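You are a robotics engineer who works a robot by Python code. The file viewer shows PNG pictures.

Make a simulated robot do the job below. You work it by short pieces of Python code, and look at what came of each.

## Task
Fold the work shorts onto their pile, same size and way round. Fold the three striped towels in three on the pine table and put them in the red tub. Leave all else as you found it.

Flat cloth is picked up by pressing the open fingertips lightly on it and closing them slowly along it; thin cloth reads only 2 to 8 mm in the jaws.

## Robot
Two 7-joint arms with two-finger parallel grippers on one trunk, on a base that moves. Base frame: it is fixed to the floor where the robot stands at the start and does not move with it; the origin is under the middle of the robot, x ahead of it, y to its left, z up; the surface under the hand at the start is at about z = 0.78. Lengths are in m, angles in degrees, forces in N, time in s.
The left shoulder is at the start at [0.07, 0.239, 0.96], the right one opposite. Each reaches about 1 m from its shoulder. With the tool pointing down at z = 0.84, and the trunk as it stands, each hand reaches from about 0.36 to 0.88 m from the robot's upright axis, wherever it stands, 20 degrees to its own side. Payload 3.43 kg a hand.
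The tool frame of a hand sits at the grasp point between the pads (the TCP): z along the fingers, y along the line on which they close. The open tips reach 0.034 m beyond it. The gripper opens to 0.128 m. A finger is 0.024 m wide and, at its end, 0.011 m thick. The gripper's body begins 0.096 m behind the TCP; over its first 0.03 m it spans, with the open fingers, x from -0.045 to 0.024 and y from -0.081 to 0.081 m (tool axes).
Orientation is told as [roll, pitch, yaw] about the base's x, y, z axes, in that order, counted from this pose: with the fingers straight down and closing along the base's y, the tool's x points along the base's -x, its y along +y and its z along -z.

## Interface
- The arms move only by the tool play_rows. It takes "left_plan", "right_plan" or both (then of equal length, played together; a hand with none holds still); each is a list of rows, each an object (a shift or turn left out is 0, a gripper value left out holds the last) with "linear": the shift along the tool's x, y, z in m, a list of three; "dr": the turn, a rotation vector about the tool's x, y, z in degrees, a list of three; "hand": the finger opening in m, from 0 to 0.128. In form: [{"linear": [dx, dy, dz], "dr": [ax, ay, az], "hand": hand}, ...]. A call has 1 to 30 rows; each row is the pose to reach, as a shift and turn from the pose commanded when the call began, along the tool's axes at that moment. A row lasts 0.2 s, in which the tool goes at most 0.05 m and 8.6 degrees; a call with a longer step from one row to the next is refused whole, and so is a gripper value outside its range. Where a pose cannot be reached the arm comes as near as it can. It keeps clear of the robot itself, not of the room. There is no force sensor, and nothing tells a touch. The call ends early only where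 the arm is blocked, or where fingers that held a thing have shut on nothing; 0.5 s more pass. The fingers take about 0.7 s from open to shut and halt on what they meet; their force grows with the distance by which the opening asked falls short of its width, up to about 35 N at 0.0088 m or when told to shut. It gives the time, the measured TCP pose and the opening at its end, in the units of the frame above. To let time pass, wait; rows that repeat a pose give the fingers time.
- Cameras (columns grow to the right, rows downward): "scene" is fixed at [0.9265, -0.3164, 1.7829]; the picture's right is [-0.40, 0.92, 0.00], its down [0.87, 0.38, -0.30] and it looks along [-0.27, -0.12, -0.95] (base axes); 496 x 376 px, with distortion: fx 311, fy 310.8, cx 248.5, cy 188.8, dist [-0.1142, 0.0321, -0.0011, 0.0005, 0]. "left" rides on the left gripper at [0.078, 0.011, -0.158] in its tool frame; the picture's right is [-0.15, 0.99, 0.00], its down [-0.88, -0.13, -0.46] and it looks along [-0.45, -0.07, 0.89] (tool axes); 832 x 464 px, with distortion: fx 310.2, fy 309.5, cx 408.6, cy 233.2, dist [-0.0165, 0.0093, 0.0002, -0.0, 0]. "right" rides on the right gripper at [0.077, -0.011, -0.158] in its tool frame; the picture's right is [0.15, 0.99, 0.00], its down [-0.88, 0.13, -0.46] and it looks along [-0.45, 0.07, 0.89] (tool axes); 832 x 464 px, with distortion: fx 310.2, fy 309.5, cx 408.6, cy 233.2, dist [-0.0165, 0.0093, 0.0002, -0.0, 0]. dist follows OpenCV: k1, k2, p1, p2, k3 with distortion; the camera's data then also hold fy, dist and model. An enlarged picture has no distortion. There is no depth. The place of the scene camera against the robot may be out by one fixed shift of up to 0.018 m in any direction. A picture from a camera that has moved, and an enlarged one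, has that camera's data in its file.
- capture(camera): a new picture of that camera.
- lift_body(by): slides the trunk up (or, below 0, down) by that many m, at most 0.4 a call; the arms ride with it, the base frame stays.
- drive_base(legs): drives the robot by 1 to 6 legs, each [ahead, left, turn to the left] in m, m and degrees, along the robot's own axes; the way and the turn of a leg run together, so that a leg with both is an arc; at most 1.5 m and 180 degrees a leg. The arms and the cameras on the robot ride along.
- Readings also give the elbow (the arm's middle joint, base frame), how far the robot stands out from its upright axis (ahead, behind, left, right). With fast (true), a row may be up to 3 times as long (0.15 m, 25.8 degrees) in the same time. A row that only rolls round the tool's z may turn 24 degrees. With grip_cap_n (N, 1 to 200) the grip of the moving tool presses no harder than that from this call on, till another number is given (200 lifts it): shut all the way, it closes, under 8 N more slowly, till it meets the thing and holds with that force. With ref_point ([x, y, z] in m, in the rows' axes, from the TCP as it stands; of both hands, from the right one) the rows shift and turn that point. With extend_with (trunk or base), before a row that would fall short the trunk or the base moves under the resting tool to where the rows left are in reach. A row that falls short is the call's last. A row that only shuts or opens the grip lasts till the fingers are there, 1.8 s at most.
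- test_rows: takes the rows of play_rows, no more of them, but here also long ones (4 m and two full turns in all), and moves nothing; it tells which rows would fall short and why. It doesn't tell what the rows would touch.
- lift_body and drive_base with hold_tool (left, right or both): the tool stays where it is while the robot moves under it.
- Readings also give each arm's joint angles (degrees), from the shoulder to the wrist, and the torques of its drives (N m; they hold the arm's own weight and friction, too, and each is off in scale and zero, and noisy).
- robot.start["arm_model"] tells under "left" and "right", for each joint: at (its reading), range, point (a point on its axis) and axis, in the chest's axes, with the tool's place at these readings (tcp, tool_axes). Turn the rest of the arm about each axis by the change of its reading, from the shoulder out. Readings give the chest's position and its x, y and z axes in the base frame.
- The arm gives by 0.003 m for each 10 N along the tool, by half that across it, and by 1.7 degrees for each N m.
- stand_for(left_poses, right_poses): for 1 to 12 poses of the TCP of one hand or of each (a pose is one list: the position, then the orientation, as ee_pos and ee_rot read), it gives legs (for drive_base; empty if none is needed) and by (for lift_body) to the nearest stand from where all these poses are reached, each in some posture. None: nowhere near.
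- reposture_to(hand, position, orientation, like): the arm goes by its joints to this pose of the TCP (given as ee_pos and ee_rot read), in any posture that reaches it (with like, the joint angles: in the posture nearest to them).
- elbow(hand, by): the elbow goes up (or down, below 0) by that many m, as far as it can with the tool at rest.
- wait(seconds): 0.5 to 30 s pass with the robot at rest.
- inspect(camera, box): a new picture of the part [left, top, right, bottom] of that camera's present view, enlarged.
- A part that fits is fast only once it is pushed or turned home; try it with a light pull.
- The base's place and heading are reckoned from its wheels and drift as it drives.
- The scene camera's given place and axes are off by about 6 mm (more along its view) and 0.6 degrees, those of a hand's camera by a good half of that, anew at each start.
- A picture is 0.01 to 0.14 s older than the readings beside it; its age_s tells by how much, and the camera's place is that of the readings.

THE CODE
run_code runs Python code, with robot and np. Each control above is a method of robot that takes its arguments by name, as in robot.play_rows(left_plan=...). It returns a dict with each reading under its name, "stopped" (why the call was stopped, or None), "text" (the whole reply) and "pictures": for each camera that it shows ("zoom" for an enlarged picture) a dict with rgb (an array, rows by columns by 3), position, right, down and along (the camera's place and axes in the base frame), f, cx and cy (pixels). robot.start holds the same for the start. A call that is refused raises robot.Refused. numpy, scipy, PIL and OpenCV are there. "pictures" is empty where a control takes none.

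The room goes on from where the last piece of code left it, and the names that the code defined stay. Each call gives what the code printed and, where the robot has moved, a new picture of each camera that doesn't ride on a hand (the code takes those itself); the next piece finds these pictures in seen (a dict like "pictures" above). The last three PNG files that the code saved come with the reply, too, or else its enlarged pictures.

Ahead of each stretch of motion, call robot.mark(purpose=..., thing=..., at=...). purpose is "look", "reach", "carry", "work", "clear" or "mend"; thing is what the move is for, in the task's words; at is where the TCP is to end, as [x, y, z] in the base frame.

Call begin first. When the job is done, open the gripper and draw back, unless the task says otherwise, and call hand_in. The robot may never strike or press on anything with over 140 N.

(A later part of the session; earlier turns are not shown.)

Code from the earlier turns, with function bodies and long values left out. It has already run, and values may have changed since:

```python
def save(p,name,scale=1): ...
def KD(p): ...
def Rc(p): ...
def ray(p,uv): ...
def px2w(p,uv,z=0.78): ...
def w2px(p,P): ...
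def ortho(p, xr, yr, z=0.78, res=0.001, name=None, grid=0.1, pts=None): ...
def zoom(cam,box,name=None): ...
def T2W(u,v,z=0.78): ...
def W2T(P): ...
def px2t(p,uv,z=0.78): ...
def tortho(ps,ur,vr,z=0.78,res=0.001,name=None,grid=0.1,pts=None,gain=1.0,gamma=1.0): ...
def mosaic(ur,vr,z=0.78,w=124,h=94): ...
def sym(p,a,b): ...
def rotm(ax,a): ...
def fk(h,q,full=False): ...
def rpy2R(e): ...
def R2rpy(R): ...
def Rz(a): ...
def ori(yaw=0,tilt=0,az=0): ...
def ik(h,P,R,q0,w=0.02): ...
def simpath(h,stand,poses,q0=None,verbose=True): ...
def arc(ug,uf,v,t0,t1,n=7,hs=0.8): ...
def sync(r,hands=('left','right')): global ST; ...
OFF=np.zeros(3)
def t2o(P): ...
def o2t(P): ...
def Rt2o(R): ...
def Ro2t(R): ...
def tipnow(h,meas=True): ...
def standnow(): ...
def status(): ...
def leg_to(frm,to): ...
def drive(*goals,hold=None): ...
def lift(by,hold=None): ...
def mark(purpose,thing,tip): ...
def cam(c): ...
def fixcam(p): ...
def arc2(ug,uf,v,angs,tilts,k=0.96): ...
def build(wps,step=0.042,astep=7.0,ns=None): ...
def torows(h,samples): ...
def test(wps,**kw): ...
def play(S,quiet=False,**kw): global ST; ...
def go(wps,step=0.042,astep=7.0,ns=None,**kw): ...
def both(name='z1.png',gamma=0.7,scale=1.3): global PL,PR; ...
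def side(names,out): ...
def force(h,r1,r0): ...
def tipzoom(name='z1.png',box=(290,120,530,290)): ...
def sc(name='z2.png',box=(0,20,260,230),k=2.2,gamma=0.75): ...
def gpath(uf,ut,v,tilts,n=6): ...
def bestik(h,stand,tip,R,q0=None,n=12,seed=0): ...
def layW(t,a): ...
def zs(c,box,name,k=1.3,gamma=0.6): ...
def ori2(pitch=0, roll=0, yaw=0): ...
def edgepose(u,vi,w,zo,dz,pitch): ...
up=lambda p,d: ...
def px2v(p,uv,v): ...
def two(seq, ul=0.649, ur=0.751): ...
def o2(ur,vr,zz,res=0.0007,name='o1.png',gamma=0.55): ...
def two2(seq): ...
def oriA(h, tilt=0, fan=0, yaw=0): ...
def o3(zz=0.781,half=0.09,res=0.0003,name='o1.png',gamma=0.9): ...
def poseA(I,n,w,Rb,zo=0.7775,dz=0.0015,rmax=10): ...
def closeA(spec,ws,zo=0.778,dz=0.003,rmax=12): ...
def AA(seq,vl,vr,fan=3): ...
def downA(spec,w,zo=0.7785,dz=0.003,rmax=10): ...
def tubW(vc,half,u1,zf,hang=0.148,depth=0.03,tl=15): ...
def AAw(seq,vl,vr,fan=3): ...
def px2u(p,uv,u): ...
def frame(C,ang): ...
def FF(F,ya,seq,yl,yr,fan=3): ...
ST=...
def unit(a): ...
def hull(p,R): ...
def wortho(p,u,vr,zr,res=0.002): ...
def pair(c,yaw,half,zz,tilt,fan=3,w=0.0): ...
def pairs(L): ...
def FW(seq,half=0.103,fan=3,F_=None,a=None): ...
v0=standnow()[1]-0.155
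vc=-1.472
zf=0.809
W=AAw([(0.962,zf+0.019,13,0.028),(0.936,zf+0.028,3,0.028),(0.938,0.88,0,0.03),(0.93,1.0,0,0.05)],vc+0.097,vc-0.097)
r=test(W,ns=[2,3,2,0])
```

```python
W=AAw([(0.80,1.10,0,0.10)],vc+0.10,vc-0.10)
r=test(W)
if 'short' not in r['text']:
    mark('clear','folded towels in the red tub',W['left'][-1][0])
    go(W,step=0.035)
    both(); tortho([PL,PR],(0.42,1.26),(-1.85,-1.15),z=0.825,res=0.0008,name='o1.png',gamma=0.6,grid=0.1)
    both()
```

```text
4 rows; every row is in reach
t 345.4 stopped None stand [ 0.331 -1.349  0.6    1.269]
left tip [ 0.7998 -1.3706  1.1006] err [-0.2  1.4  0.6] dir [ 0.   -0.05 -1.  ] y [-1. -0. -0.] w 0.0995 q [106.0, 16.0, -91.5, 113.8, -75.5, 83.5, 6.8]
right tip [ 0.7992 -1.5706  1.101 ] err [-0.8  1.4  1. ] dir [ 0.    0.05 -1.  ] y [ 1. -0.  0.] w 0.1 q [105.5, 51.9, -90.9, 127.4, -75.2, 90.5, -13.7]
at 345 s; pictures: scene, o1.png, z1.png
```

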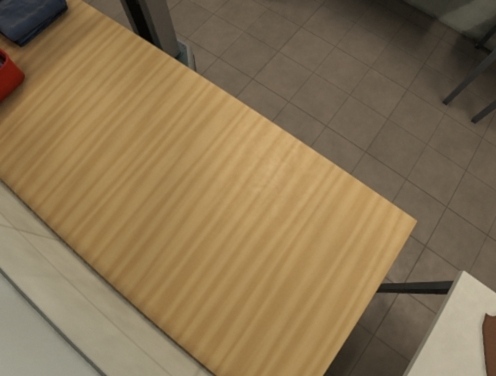

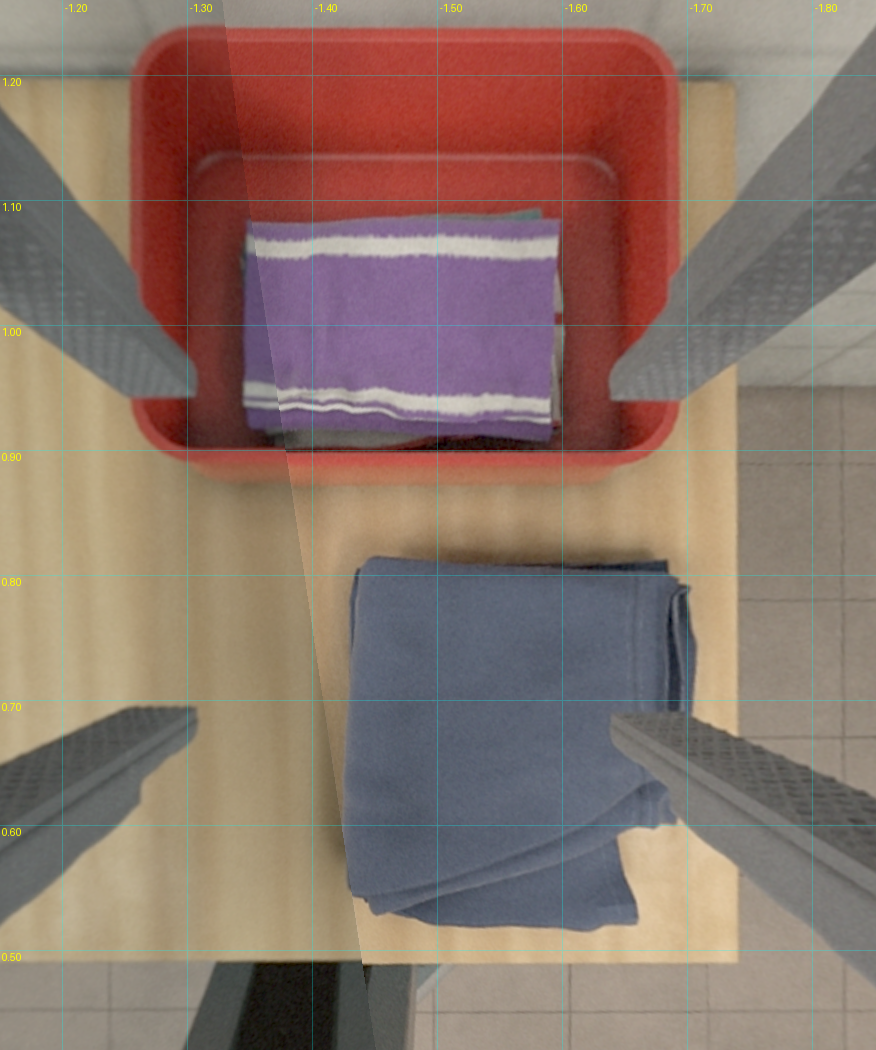

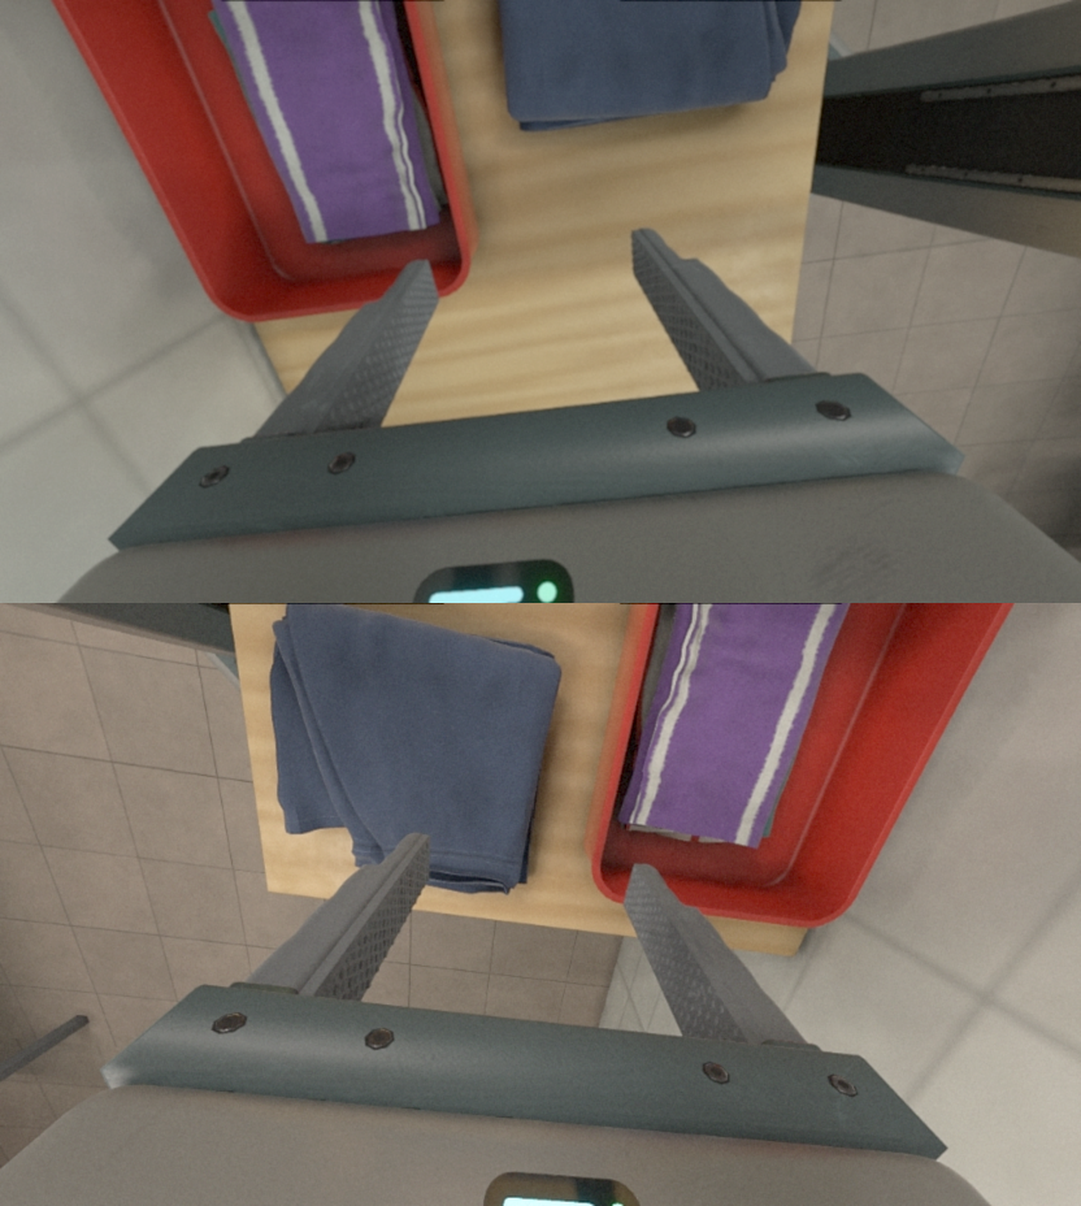

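Request:
hand_in()

```text
Handed in.
```

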